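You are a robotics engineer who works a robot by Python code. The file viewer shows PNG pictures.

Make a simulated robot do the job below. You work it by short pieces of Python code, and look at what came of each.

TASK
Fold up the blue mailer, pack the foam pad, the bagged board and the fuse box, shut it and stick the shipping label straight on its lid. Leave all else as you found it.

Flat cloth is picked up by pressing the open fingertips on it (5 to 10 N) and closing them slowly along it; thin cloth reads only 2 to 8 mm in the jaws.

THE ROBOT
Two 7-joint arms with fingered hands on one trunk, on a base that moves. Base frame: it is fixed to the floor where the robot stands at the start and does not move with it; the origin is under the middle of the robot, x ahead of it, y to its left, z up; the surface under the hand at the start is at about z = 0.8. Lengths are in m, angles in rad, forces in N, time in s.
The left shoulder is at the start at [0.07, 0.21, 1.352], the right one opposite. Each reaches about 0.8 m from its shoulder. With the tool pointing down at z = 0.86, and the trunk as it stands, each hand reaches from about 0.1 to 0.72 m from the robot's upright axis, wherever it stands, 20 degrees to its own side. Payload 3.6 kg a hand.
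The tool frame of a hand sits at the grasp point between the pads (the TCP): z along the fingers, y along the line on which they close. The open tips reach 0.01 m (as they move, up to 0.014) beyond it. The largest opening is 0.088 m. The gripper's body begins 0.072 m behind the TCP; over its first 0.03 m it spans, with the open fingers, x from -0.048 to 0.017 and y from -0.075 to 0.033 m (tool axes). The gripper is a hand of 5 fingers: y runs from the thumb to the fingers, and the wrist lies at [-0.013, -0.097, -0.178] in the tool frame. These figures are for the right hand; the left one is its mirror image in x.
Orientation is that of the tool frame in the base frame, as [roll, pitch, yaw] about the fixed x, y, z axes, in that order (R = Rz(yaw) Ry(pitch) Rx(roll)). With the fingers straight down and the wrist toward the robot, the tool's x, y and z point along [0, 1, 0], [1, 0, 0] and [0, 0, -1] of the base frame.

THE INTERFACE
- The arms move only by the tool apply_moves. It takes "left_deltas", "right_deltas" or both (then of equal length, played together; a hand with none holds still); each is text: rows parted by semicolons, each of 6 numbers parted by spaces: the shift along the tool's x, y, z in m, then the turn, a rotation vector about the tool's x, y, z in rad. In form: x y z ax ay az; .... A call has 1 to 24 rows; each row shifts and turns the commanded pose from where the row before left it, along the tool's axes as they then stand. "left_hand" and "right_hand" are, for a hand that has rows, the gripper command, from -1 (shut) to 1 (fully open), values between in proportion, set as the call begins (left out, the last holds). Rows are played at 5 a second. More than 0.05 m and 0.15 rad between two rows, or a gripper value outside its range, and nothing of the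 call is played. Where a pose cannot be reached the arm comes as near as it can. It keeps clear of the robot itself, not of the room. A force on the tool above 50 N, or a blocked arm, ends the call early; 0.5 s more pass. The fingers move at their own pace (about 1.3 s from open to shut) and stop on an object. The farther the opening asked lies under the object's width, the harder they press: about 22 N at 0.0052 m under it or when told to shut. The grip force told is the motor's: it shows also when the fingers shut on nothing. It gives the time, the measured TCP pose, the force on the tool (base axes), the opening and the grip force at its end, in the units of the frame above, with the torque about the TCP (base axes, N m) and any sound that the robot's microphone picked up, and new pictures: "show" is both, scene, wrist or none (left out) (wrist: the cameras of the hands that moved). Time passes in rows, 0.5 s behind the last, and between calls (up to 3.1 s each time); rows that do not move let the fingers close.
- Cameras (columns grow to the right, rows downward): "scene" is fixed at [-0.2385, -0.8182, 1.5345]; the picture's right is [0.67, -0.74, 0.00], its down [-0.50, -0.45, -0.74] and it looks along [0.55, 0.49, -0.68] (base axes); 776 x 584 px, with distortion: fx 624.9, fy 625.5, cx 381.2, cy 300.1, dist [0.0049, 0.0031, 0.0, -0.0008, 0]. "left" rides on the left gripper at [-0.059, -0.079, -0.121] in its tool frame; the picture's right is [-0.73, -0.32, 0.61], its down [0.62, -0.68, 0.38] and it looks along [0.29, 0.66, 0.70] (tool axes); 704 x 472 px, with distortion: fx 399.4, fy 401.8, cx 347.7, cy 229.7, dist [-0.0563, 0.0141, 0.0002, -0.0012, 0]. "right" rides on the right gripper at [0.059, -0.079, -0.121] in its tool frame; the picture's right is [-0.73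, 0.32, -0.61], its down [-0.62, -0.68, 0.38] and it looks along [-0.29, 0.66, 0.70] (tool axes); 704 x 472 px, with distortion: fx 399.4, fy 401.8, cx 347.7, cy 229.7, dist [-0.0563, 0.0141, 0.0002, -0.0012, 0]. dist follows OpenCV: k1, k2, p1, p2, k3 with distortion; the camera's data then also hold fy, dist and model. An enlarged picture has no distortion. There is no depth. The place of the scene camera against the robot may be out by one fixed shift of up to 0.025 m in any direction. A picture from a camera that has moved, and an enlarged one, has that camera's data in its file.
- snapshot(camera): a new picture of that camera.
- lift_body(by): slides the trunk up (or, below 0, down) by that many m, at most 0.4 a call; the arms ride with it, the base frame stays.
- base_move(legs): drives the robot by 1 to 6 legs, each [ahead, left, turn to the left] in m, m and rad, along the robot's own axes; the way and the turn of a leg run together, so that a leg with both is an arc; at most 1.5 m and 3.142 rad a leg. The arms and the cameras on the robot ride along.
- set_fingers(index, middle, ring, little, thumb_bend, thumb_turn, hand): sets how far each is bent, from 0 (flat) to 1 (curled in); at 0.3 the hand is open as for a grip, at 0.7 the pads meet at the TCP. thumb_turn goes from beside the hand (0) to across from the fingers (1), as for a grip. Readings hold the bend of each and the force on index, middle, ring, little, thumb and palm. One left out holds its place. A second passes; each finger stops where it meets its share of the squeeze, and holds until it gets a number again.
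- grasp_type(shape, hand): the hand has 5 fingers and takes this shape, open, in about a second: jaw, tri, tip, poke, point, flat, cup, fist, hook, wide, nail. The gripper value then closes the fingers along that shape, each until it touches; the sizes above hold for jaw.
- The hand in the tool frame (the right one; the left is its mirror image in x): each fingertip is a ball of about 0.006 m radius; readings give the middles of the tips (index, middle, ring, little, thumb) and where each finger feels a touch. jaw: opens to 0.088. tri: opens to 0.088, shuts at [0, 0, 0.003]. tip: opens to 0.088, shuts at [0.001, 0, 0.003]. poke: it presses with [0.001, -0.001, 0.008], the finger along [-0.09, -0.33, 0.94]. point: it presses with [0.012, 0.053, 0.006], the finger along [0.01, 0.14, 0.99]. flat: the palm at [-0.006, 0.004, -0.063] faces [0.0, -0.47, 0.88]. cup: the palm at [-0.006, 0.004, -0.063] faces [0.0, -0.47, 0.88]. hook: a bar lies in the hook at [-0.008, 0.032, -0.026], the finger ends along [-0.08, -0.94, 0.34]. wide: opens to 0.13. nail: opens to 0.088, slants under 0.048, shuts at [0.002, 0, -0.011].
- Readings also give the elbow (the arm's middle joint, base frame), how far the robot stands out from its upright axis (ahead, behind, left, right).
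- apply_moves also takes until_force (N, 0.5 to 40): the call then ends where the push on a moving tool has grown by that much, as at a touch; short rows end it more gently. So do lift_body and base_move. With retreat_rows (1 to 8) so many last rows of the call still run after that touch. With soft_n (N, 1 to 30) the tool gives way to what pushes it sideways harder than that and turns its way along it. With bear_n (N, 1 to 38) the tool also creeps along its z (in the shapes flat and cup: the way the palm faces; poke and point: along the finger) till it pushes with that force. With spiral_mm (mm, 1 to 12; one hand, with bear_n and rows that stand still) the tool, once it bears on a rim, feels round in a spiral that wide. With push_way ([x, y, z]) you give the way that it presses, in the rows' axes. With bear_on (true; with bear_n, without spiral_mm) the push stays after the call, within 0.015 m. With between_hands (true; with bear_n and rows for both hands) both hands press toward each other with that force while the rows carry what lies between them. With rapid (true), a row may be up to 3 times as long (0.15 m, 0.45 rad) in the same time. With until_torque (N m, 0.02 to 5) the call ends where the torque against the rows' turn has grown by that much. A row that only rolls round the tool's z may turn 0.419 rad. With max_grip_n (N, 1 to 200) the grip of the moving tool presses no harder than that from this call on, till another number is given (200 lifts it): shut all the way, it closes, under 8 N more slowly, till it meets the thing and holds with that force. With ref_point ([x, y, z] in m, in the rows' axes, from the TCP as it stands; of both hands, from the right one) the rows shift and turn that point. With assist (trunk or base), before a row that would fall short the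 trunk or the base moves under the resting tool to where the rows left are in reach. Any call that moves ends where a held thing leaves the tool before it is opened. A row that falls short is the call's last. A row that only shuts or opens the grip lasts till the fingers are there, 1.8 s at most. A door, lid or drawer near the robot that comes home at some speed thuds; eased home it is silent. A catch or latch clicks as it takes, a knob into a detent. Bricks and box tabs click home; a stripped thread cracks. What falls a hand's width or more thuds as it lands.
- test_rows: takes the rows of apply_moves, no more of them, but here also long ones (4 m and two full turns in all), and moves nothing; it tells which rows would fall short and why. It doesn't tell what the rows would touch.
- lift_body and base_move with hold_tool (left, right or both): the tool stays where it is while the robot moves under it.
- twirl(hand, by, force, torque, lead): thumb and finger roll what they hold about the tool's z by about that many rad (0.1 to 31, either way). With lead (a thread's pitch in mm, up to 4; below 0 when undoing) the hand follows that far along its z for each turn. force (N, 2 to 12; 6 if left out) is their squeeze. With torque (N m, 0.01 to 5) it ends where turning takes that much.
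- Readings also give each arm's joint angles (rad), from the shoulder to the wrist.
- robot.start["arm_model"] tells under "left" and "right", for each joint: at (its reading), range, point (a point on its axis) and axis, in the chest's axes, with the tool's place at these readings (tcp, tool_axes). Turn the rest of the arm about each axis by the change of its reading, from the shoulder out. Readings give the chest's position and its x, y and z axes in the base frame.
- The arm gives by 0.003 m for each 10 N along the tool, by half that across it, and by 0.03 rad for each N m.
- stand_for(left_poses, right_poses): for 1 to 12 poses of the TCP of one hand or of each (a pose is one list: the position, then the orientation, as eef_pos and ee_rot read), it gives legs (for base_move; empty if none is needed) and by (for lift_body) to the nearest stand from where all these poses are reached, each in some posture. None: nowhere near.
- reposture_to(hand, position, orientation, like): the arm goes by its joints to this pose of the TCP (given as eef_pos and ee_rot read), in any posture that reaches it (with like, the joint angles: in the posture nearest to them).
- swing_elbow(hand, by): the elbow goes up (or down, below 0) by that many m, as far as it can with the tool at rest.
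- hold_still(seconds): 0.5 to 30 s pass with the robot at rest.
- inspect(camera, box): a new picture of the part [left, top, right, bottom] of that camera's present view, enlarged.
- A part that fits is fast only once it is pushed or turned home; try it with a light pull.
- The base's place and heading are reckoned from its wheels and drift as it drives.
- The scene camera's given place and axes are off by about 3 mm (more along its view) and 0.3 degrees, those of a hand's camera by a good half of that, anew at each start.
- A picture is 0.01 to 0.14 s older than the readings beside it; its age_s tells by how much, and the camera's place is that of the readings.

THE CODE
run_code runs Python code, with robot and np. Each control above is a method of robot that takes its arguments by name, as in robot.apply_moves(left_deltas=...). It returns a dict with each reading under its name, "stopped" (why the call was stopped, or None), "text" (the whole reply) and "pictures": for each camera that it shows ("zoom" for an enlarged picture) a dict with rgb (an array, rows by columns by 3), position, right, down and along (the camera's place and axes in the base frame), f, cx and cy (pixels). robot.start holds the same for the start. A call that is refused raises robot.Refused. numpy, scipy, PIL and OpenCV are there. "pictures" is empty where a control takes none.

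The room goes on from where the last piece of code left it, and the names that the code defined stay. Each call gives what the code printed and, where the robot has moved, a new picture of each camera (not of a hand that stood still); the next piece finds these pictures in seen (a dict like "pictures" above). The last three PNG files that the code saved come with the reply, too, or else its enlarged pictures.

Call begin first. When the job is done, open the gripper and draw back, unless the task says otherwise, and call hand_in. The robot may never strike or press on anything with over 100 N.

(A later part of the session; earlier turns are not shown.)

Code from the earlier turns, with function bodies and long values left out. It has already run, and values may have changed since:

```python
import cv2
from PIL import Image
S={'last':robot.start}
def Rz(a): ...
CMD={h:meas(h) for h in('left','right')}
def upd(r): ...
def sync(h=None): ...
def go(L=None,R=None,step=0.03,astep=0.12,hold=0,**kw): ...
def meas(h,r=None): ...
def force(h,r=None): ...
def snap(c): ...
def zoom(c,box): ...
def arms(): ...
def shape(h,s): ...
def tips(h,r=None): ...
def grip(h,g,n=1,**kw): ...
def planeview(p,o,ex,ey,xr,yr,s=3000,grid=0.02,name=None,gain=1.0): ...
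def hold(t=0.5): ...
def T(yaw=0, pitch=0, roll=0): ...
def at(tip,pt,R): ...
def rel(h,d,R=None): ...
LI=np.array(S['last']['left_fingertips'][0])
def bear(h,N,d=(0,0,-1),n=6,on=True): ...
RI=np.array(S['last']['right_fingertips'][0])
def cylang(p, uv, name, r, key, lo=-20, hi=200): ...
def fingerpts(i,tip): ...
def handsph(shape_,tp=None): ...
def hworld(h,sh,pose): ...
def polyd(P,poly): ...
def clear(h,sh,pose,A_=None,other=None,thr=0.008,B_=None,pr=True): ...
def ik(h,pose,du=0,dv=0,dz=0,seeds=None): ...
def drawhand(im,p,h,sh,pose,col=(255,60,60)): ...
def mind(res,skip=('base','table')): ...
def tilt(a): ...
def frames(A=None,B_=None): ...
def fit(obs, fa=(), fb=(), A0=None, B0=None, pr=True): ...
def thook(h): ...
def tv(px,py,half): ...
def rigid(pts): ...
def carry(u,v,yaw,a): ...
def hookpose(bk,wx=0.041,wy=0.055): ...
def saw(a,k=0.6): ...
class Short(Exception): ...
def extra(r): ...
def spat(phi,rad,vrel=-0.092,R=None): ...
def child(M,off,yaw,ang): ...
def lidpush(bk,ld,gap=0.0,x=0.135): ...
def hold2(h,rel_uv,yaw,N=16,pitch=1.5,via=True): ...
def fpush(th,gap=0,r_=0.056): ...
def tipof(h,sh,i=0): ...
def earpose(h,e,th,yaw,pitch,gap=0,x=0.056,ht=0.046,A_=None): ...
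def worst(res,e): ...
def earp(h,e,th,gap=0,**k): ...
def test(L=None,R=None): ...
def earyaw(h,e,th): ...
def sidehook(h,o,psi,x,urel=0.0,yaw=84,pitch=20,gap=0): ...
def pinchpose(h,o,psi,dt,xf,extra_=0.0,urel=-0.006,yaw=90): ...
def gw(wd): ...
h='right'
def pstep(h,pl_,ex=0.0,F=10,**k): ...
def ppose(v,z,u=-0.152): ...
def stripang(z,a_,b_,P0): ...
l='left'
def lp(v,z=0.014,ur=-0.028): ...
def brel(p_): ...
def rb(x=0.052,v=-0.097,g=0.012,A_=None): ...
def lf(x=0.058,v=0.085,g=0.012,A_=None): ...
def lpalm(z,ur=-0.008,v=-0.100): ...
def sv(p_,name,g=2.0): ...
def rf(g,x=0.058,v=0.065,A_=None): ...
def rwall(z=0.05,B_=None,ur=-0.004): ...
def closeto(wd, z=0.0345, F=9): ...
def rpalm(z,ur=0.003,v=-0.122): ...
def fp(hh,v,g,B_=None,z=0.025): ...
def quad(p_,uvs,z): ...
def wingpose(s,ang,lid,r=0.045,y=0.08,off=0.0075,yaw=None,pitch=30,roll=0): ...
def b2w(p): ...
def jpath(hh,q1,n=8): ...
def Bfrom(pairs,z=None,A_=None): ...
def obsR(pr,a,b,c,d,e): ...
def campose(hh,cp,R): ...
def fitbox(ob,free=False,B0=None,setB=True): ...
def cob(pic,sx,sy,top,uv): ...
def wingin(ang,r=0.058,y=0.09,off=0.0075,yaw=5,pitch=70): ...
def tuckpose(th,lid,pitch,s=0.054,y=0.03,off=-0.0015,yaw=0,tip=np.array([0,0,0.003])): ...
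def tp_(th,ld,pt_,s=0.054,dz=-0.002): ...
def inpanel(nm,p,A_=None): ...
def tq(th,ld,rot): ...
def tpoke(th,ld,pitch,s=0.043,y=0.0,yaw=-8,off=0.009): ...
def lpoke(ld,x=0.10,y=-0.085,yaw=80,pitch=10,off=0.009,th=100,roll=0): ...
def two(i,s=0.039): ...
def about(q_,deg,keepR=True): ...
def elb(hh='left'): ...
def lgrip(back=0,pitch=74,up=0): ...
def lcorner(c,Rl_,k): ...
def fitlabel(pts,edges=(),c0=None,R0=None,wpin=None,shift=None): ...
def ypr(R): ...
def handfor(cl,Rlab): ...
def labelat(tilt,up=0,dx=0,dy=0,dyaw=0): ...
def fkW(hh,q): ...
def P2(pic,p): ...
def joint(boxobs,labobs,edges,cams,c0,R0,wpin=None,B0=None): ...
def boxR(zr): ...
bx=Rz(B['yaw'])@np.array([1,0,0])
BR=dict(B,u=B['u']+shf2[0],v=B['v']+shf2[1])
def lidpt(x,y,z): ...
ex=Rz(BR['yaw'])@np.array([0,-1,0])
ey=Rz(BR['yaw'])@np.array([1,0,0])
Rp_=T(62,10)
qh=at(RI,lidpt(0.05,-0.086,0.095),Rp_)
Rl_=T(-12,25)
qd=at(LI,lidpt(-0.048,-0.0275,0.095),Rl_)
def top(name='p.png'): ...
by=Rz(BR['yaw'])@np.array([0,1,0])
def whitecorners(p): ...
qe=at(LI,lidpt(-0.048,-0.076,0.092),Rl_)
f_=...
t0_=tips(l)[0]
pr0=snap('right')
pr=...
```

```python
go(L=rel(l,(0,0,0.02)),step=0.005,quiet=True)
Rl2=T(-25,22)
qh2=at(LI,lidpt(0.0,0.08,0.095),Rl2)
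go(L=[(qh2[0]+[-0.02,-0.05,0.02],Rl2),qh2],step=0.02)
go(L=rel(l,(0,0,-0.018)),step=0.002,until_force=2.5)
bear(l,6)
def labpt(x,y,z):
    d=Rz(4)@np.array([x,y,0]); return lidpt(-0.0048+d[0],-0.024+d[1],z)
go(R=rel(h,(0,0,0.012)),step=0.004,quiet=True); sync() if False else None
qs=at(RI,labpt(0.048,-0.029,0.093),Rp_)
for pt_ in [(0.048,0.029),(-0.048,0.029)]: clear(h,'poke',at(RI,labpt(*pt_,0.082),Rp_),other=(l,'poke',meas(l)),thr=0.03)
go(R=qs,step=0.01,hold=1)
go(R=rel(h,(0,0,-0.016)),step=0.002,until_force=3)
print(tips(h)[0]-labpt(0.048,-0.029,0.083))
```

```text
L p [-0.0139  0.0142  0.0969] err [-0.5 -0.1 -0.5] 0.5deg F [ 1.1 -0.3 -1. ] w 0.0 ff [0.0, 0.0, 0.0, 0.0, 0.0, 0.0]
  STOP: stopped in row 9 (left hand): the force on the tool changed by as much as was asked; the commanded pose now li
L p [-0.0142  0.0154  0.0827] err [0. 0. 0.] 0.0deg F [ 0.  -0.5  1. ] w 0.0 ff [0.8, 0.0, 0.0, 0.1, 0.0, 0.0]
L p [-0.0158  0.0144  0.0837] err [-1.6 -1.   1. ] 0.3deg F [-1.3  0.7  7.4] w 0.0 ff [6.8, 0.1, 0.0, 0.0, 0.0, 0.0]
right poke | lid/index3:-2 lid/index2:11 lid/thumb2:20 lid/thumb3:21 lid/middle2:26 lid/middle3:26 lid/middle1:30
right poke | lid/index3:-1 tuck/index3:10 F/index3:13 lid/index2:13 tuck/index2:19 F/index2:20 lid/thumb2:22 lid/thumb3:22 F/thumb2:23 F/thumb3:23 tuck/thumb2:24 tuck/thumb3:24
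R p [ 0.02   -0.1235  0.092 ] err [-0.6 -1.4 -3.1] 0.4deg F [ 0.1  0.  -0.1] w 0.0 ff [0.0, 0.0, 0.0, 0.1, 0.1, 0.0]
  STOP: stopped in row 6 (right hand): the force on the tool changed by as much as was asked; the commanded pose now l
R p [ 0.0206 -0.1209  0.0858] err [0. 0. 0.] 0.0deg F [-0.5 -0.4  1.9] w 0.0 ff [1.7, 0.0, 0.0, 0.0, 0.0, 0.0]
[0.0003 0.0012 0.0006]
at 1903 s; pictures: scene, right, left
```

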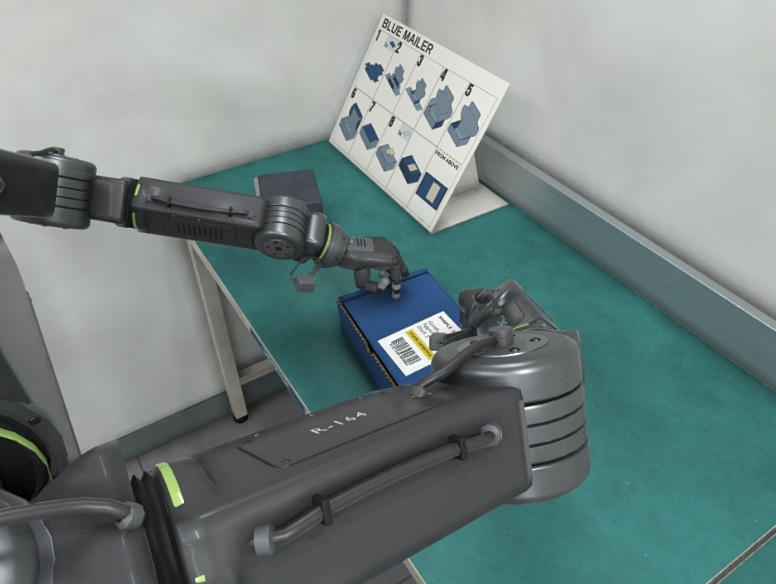

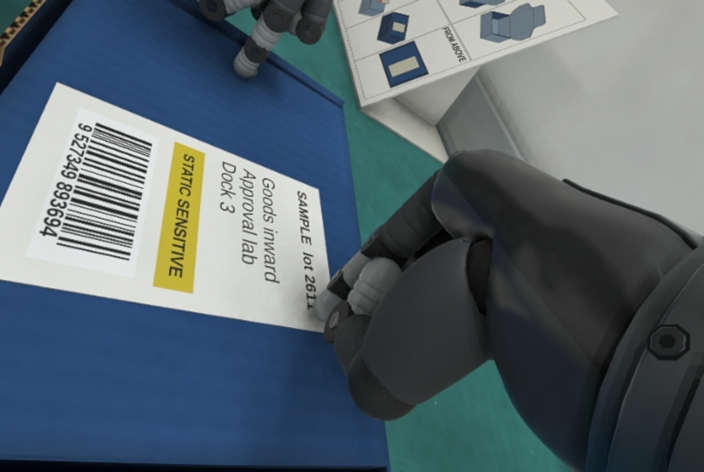

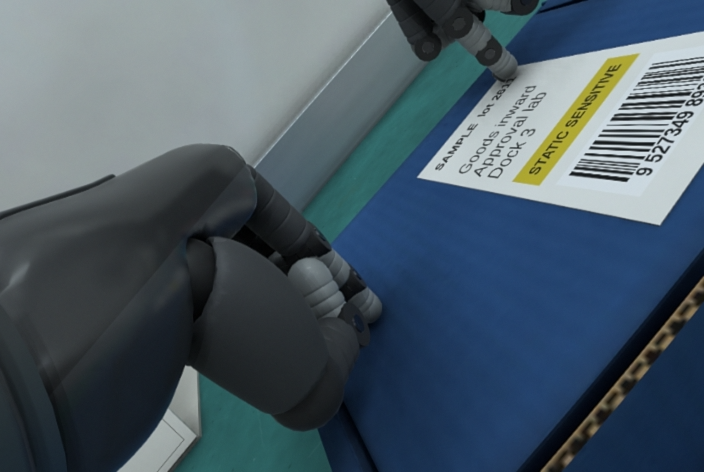

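```python
def rub(pts,N=6):
    p0,R0=CMD[h]; t0=tips(h)[0]
    wp=[]
    for x_,y_ in pts:
        d=labpt(x_,y_,0)-t0; d[2]=0; wp.append((p0+d,R0))
    go(R=wp,step=0.007,hold=1,bear_n=N,push_way=[float(a_) for a_ in R0.T@np.array([0,0,-1])])
    sync(); print('  tip',np.round(Rz(-4-BR['yaw'])@(tips(h)[0]-labpt(0,0,0)),4),S['last']['left_finger forces'][0])
rub([(0.048,-0.029),(0.048,-0.030),(-0.048,-0.029)])
rub([(-0.048,-0.01),(0.048,-0.01)])
pl=snap('left')
```

```text
R p [-0.0742 -0.1212  0.0833] err [ 1.5 -1.3 -2.5] 0.4deg F [ 1.3 -0.9  4.8] w 0.0 ff [5.3, 0.0, 0.1, 0.0, 0.1, 0.0]
  tip [-0.0462 -0.031   0.0805] 5.4
R p [ 0.0185 -0.1001  0.0863] err [-2.   2.3  3. ] 0.6deg F [-3.3  0.   7.2] w 0.0 ff [8.1, 0.0, 0.0, 0.0, 0.1, 0.1]
  tip [ 0.0456 -0.0063  0.0846] 7.9
at 1911 s; pictures: scene, right
```

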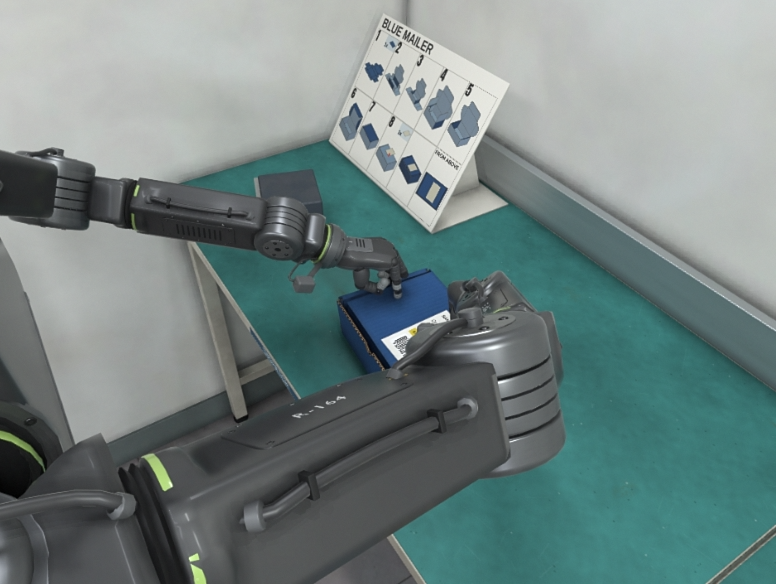

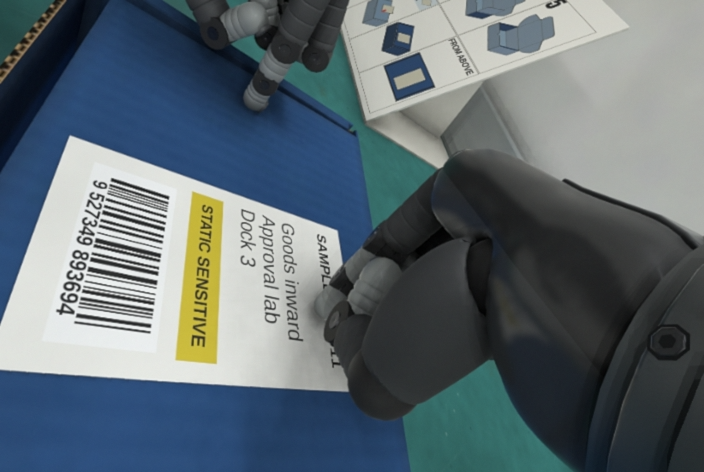

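```python
rub([(0.048,0.01),(-0.048,0.01)])
go(R=rel(h,(0,0,0.012)),step=0.004,quiet=True)
go(R=at(RI,labpt(0.048,0.029,0.095),Rp_),step=0.02,hold=1)
go(R=rel(h,(0,0,-0.018)),step=0.002,until_force=3)
rub([(0.048,0.030),(0.047,0.029),(-0.048,0.029)])
go(R=rel(h,(0,0,0.02)),step=0.004,quiet=True)
go(L=rel(l,(0,0,0.02)),step=0.004,quiet=True); sync()
go(L=(np.array([-0.13,0.12,0.17]),T(-30,30)),R=(np.array([-0.01,-0.15,0.20]),T(62,-3)),step=0.02,hold=3); sync()
zr=top()
```

```text
R p [-0.0728 -0.0829  0.082 ] err [ 1.9 -1.2 -4.3] 0.4deg F [ 2.8 -0.   5.1] w 0.0 ff [5.6, 0.0, 0.0, 0.0, 0.1, 0.0]
  tip [-0.0504 -0.      0.0809] 6.2
R p [ 0.0225 -0.0639  0.0921] err [ 0.6  0.2 -5. ] 0.6deg F [-0.1 -0.2  0. ] w 0.0 ff [0.0, 0.1, 0.1, 0.1, 0.0, 0.0]
  STOP: stopped in row 6 (right hand): the force on the tool changed by as much as was asked; the commanded pose now l
R p [ 0.0233 -0.0626  0.0866] err [0. 0. 0.] 0.0deg F [ 0.1  0.2 -0.1] w 0.0 ff [0.1, 0.0, 0.1, 0.1, 0.0, 0.1]
R p [-0.0744 -0.0602  0.0822] err [-0.4  0.2 -4.4] 0.2deg F [ 2.1 -1.   6.7] w 0.0 ff [6.2, 0.0, 0.0, 0.0, 0.0, 0.1]
  tip [-0.0465  0.033   0.0783] 6.6
L p [-0.1292  0.1202  0.1701] err [0.8 0.2 0.1] 0.4deg F [ 0.1 -0.1 -0.8] w 0.0 ff [0.0, 0.0, 0.1, 0.0, 0.0, 0.1]
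R p [-0.0106 -0.1504  0.1998] err [-0.6 -0.4 -0.2] 0.3deg F [0.3 0.5 0.3] w 0.0 ff [0.0, 0.0, 0.0, 0.0, 0.0, 0.1]
at 1931 s; pictures: scene, right, left, p.png
```

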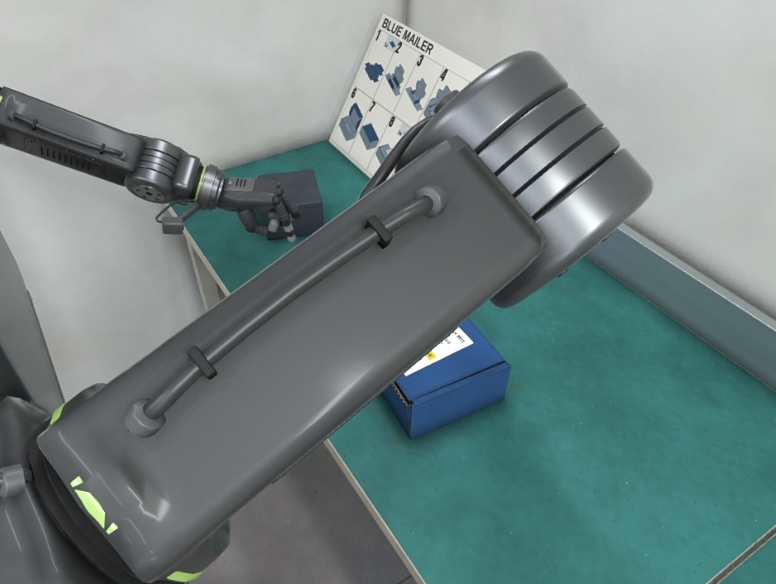

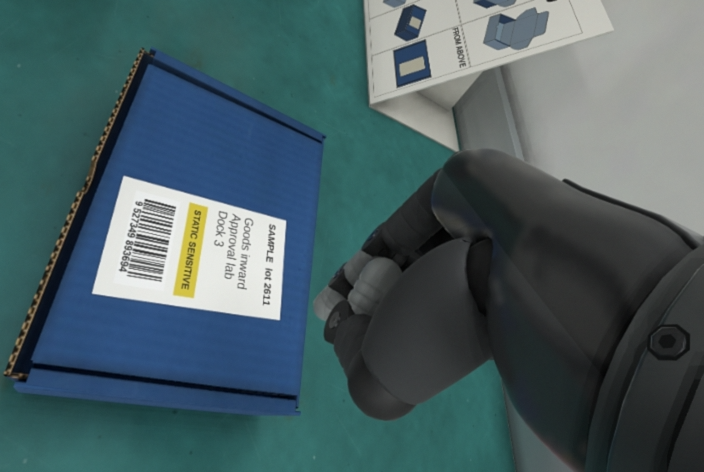

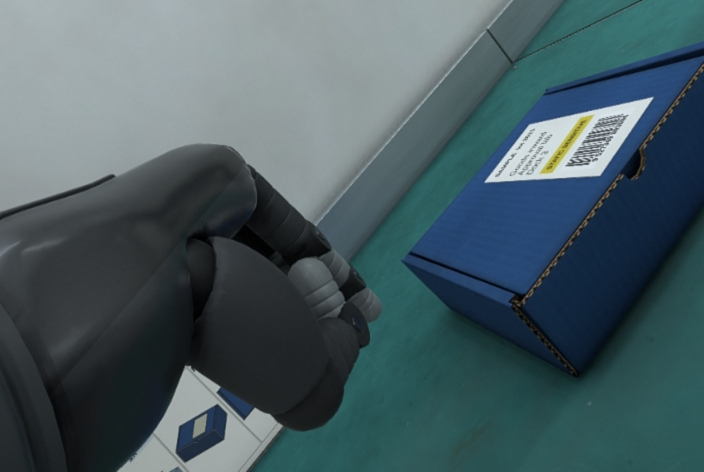

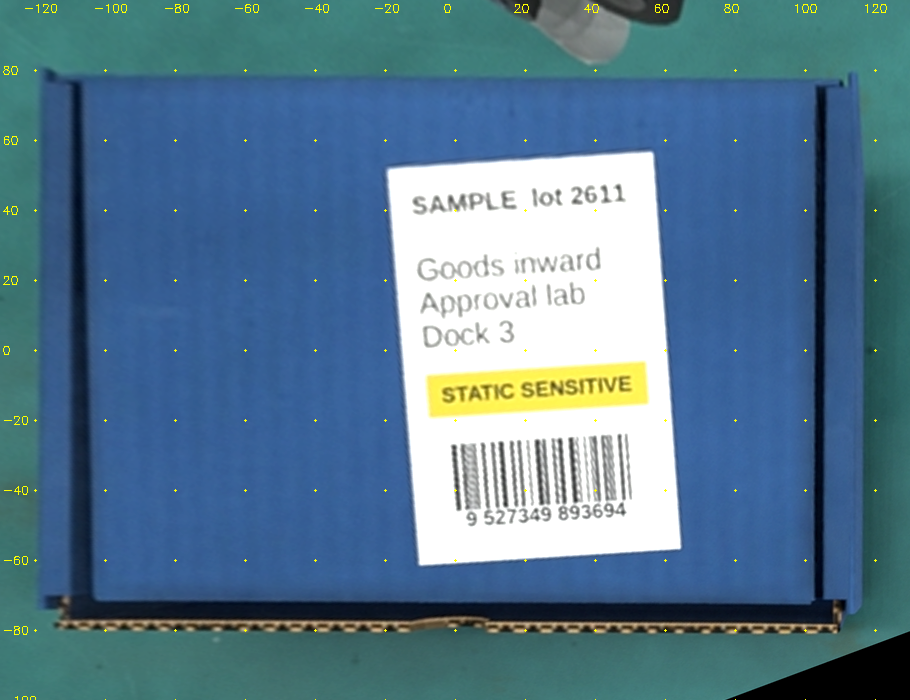

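```python
go(R=[(np.array([-0.05,-0.24,0.20]),T(55,15)),(np.array([-0.06,-0.33,0.14]),T(60,45))],step=0.025,hold=2); arms()
zl=zoom('left',[390,200,640,400]); sv(zl,'a.png',1.8)
pr=snap('right'); sv(pr,'b.png',1.6)
```

```text
R p [-0.0588 -0.3293  0.1418] err [1.2 0.7 1.8] 0.1deg F [-0.3  0.  -1.2] w 0.0 ff [0.0, 0.1, 0.1, 0.1, 0.1, 0.1]
left q [-0.684, 1.445, 0.093, 1.998, 0.644, 0.098, 0.522] elbowW [-0.5119  0.3055  0.4223]
right q [0.398, 0.822, -0.778, 1.597, -0.66, 0.51, 1.447] elbowW [-0.4028 -0.628   0.2705]
chestW [-0.5781 -0.2089  0.4685] base [-0.3132, -0.4288, -0.264]
at 1934 s; pictures: scene, right, a.png, b.png
```

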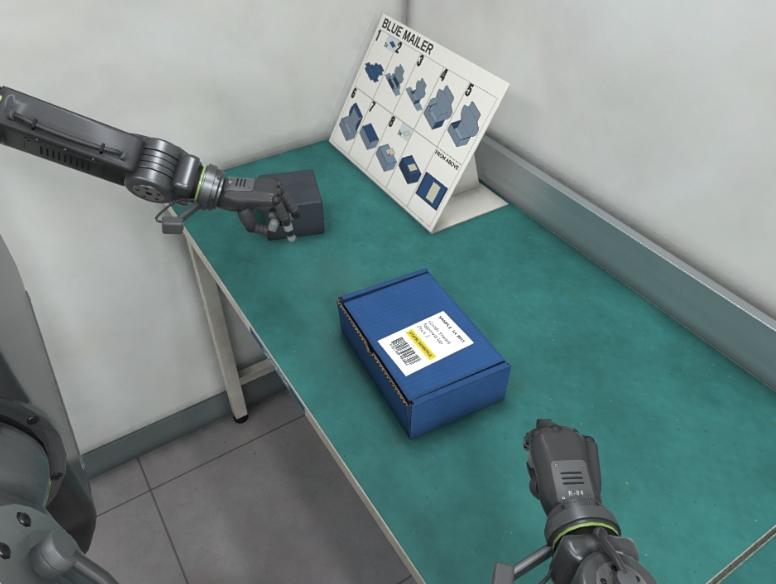

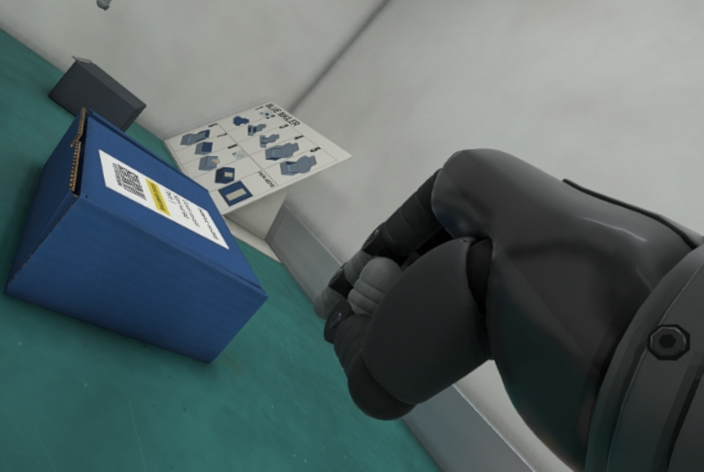

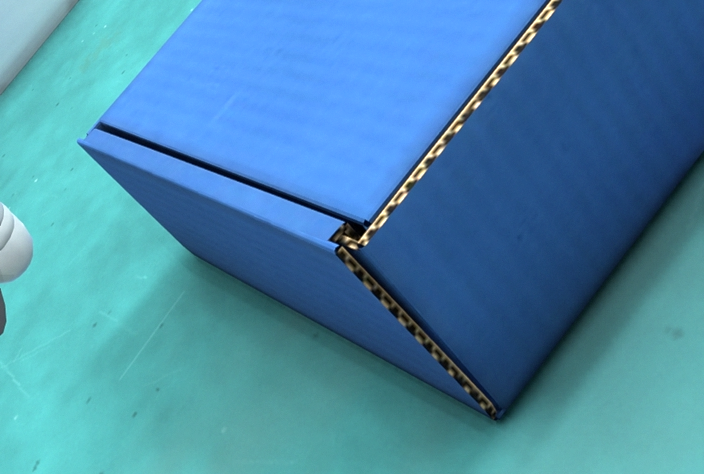

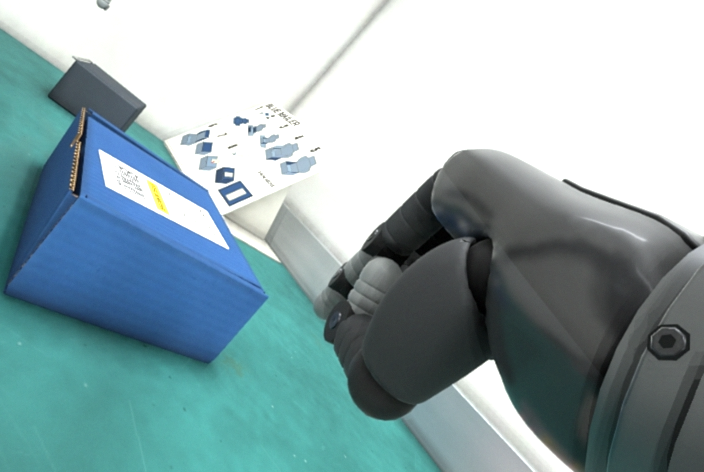

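```python
zs0=zoom('scene',[320,255,530,445])
go(L=(np.array([-0.17,0.16,0.22]),T(-20,35)),R=(np.array([-0.17,-0.40,0.22]),T(30,40)),step=0.025)
shape(l,'jaw'); shape(h,'jaw')
grip(l,1,2,max_grip_n=200); grip(h,1,2,max_grip_n=200)
r=robot.base_move(legs=[[-0.10,0,0]]); upd(r); extra(r); sync()
hold(25)
zs1=zoom('scene',[320,255,530,445]); sv(zs1,'a.png',1.3)
ps=snap('scene')
st=robot.start['pictures']['scene']['rgb']
Image.fromarray(np.hstack([st,ps['rgb']]).astype(np.uint8)).save('cmp.png')
d_=np.abs(cv2.GaussianBlur(zs0['rgb'].astype(float),(5,5),0)-cv2.GaussianBlur(zs1['rgb'].astype(float),(5,5),0)).max(2); print((d_>30).mean())
arms()
```

```text
L p [-0.1699  0.1597  0.2202] err [ 0.1 -0.3  0.2] 0.3deg F [ 0.2 -0.6  0.1] w 0.0 ff [0.0, 0.0, 0.0, 0.0, 0.0, 0.0]
R p [-0.1704 -0.4004  0.2227] err [-0.4 -0.4  2.7] 0.5deg F [ 0.5 -0.5  0.2] w 0.0 ff [0.0, 0.0, 0.0, 0.0, 0.0, 0.1]
L p [-0.1711  0.1603  0.2208] err [-1.1  0.3  0.8] 0.3deg F [ 0.   0.7 -0.1] w 0.0812 ff [0.0, 0.1, 0.0, 0.0, 0.0, 0.0]
R p [-0.1702 -0.4004  0.2225] err [-0.2 -0.4  2.5] 0.6deg F [ 0.9  0.2 -0.3] w 0.0811 ff [0.0, 0.0, 0.0, 0.0, 0.0, 0.0]
0.011661929812173422
left q [-1.159, 1.117, 0.716, 2.169, -0.834, 0.073, 1.955] elbowW [-0.7116  0.2846  0.3997]
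right q [-0.387, 1.332, -0.281, 2.421, -0.656, -0.384, 1.649] elbowW [-0.6115 -0.7154  0.3828]
chestW [-0.6802 -0.2105  0.4693] base [-0.4132, -0.3957, -0.264]
at 1970 s; pictures: scene, right, left, a.png, cmp.png
```

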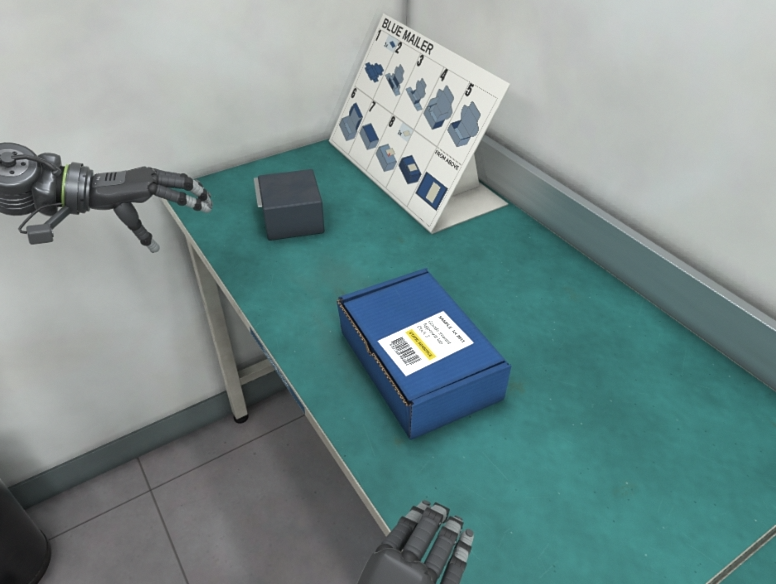

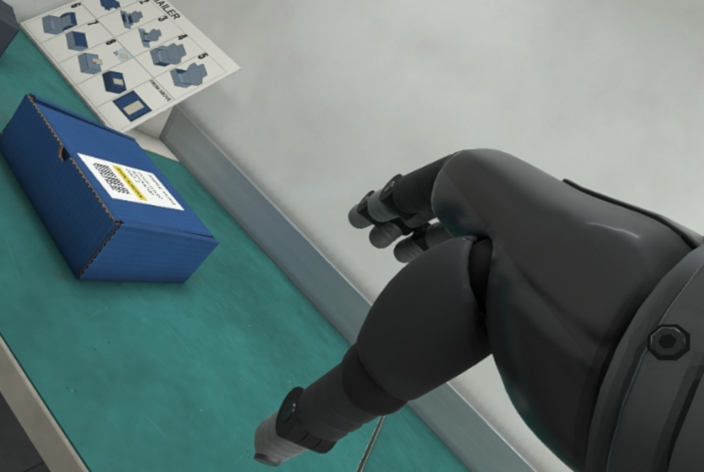

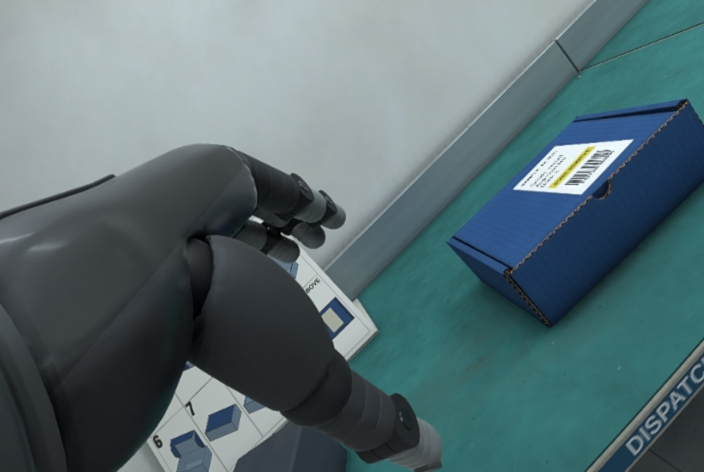

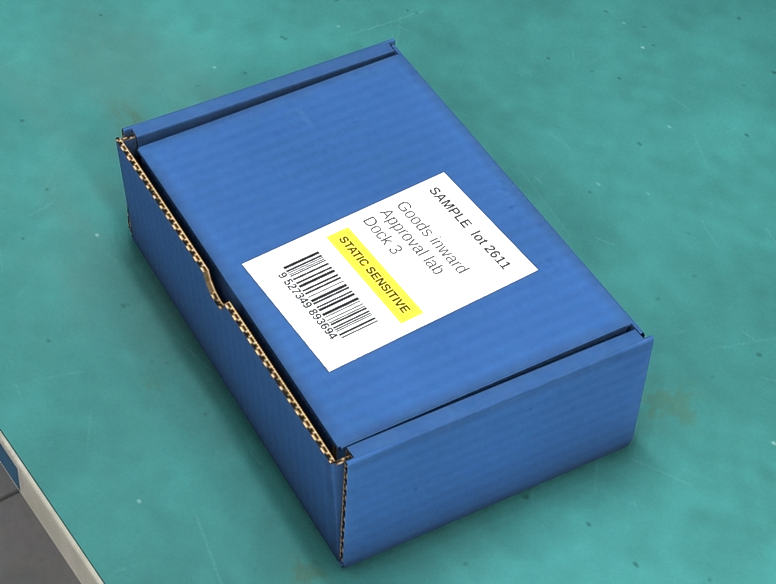

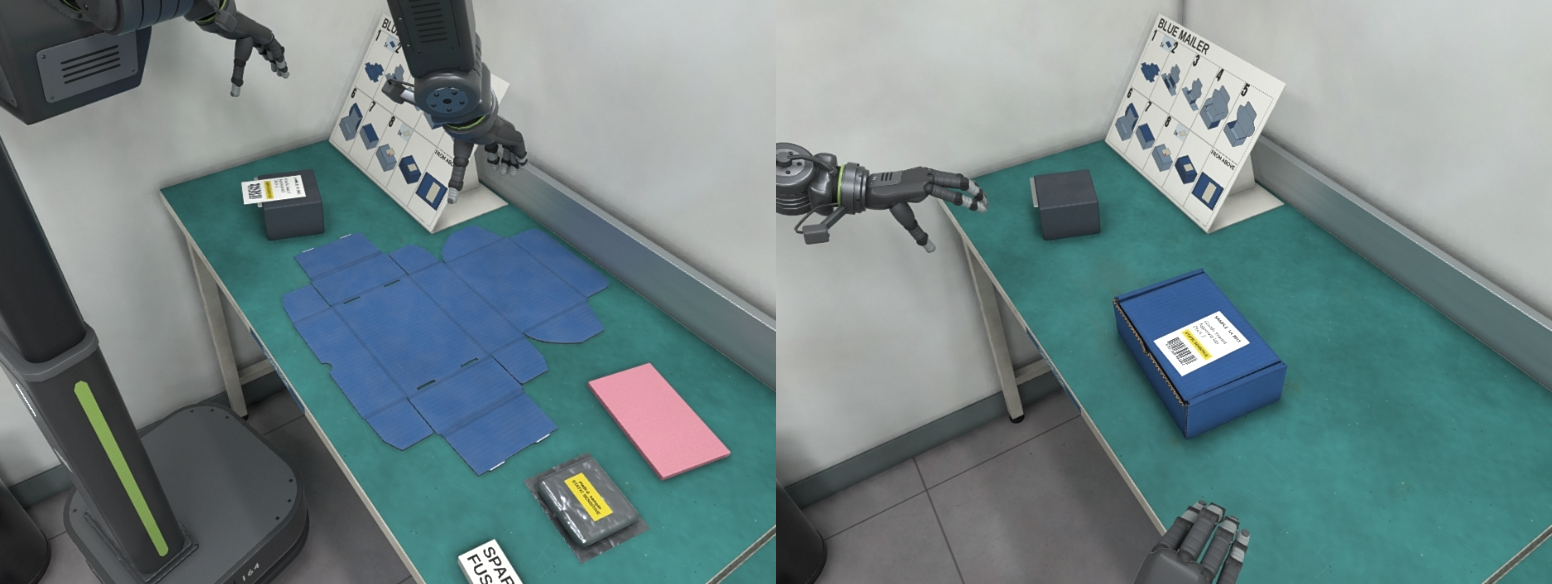

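Request:
hand_in()

```text
Handed in.
```

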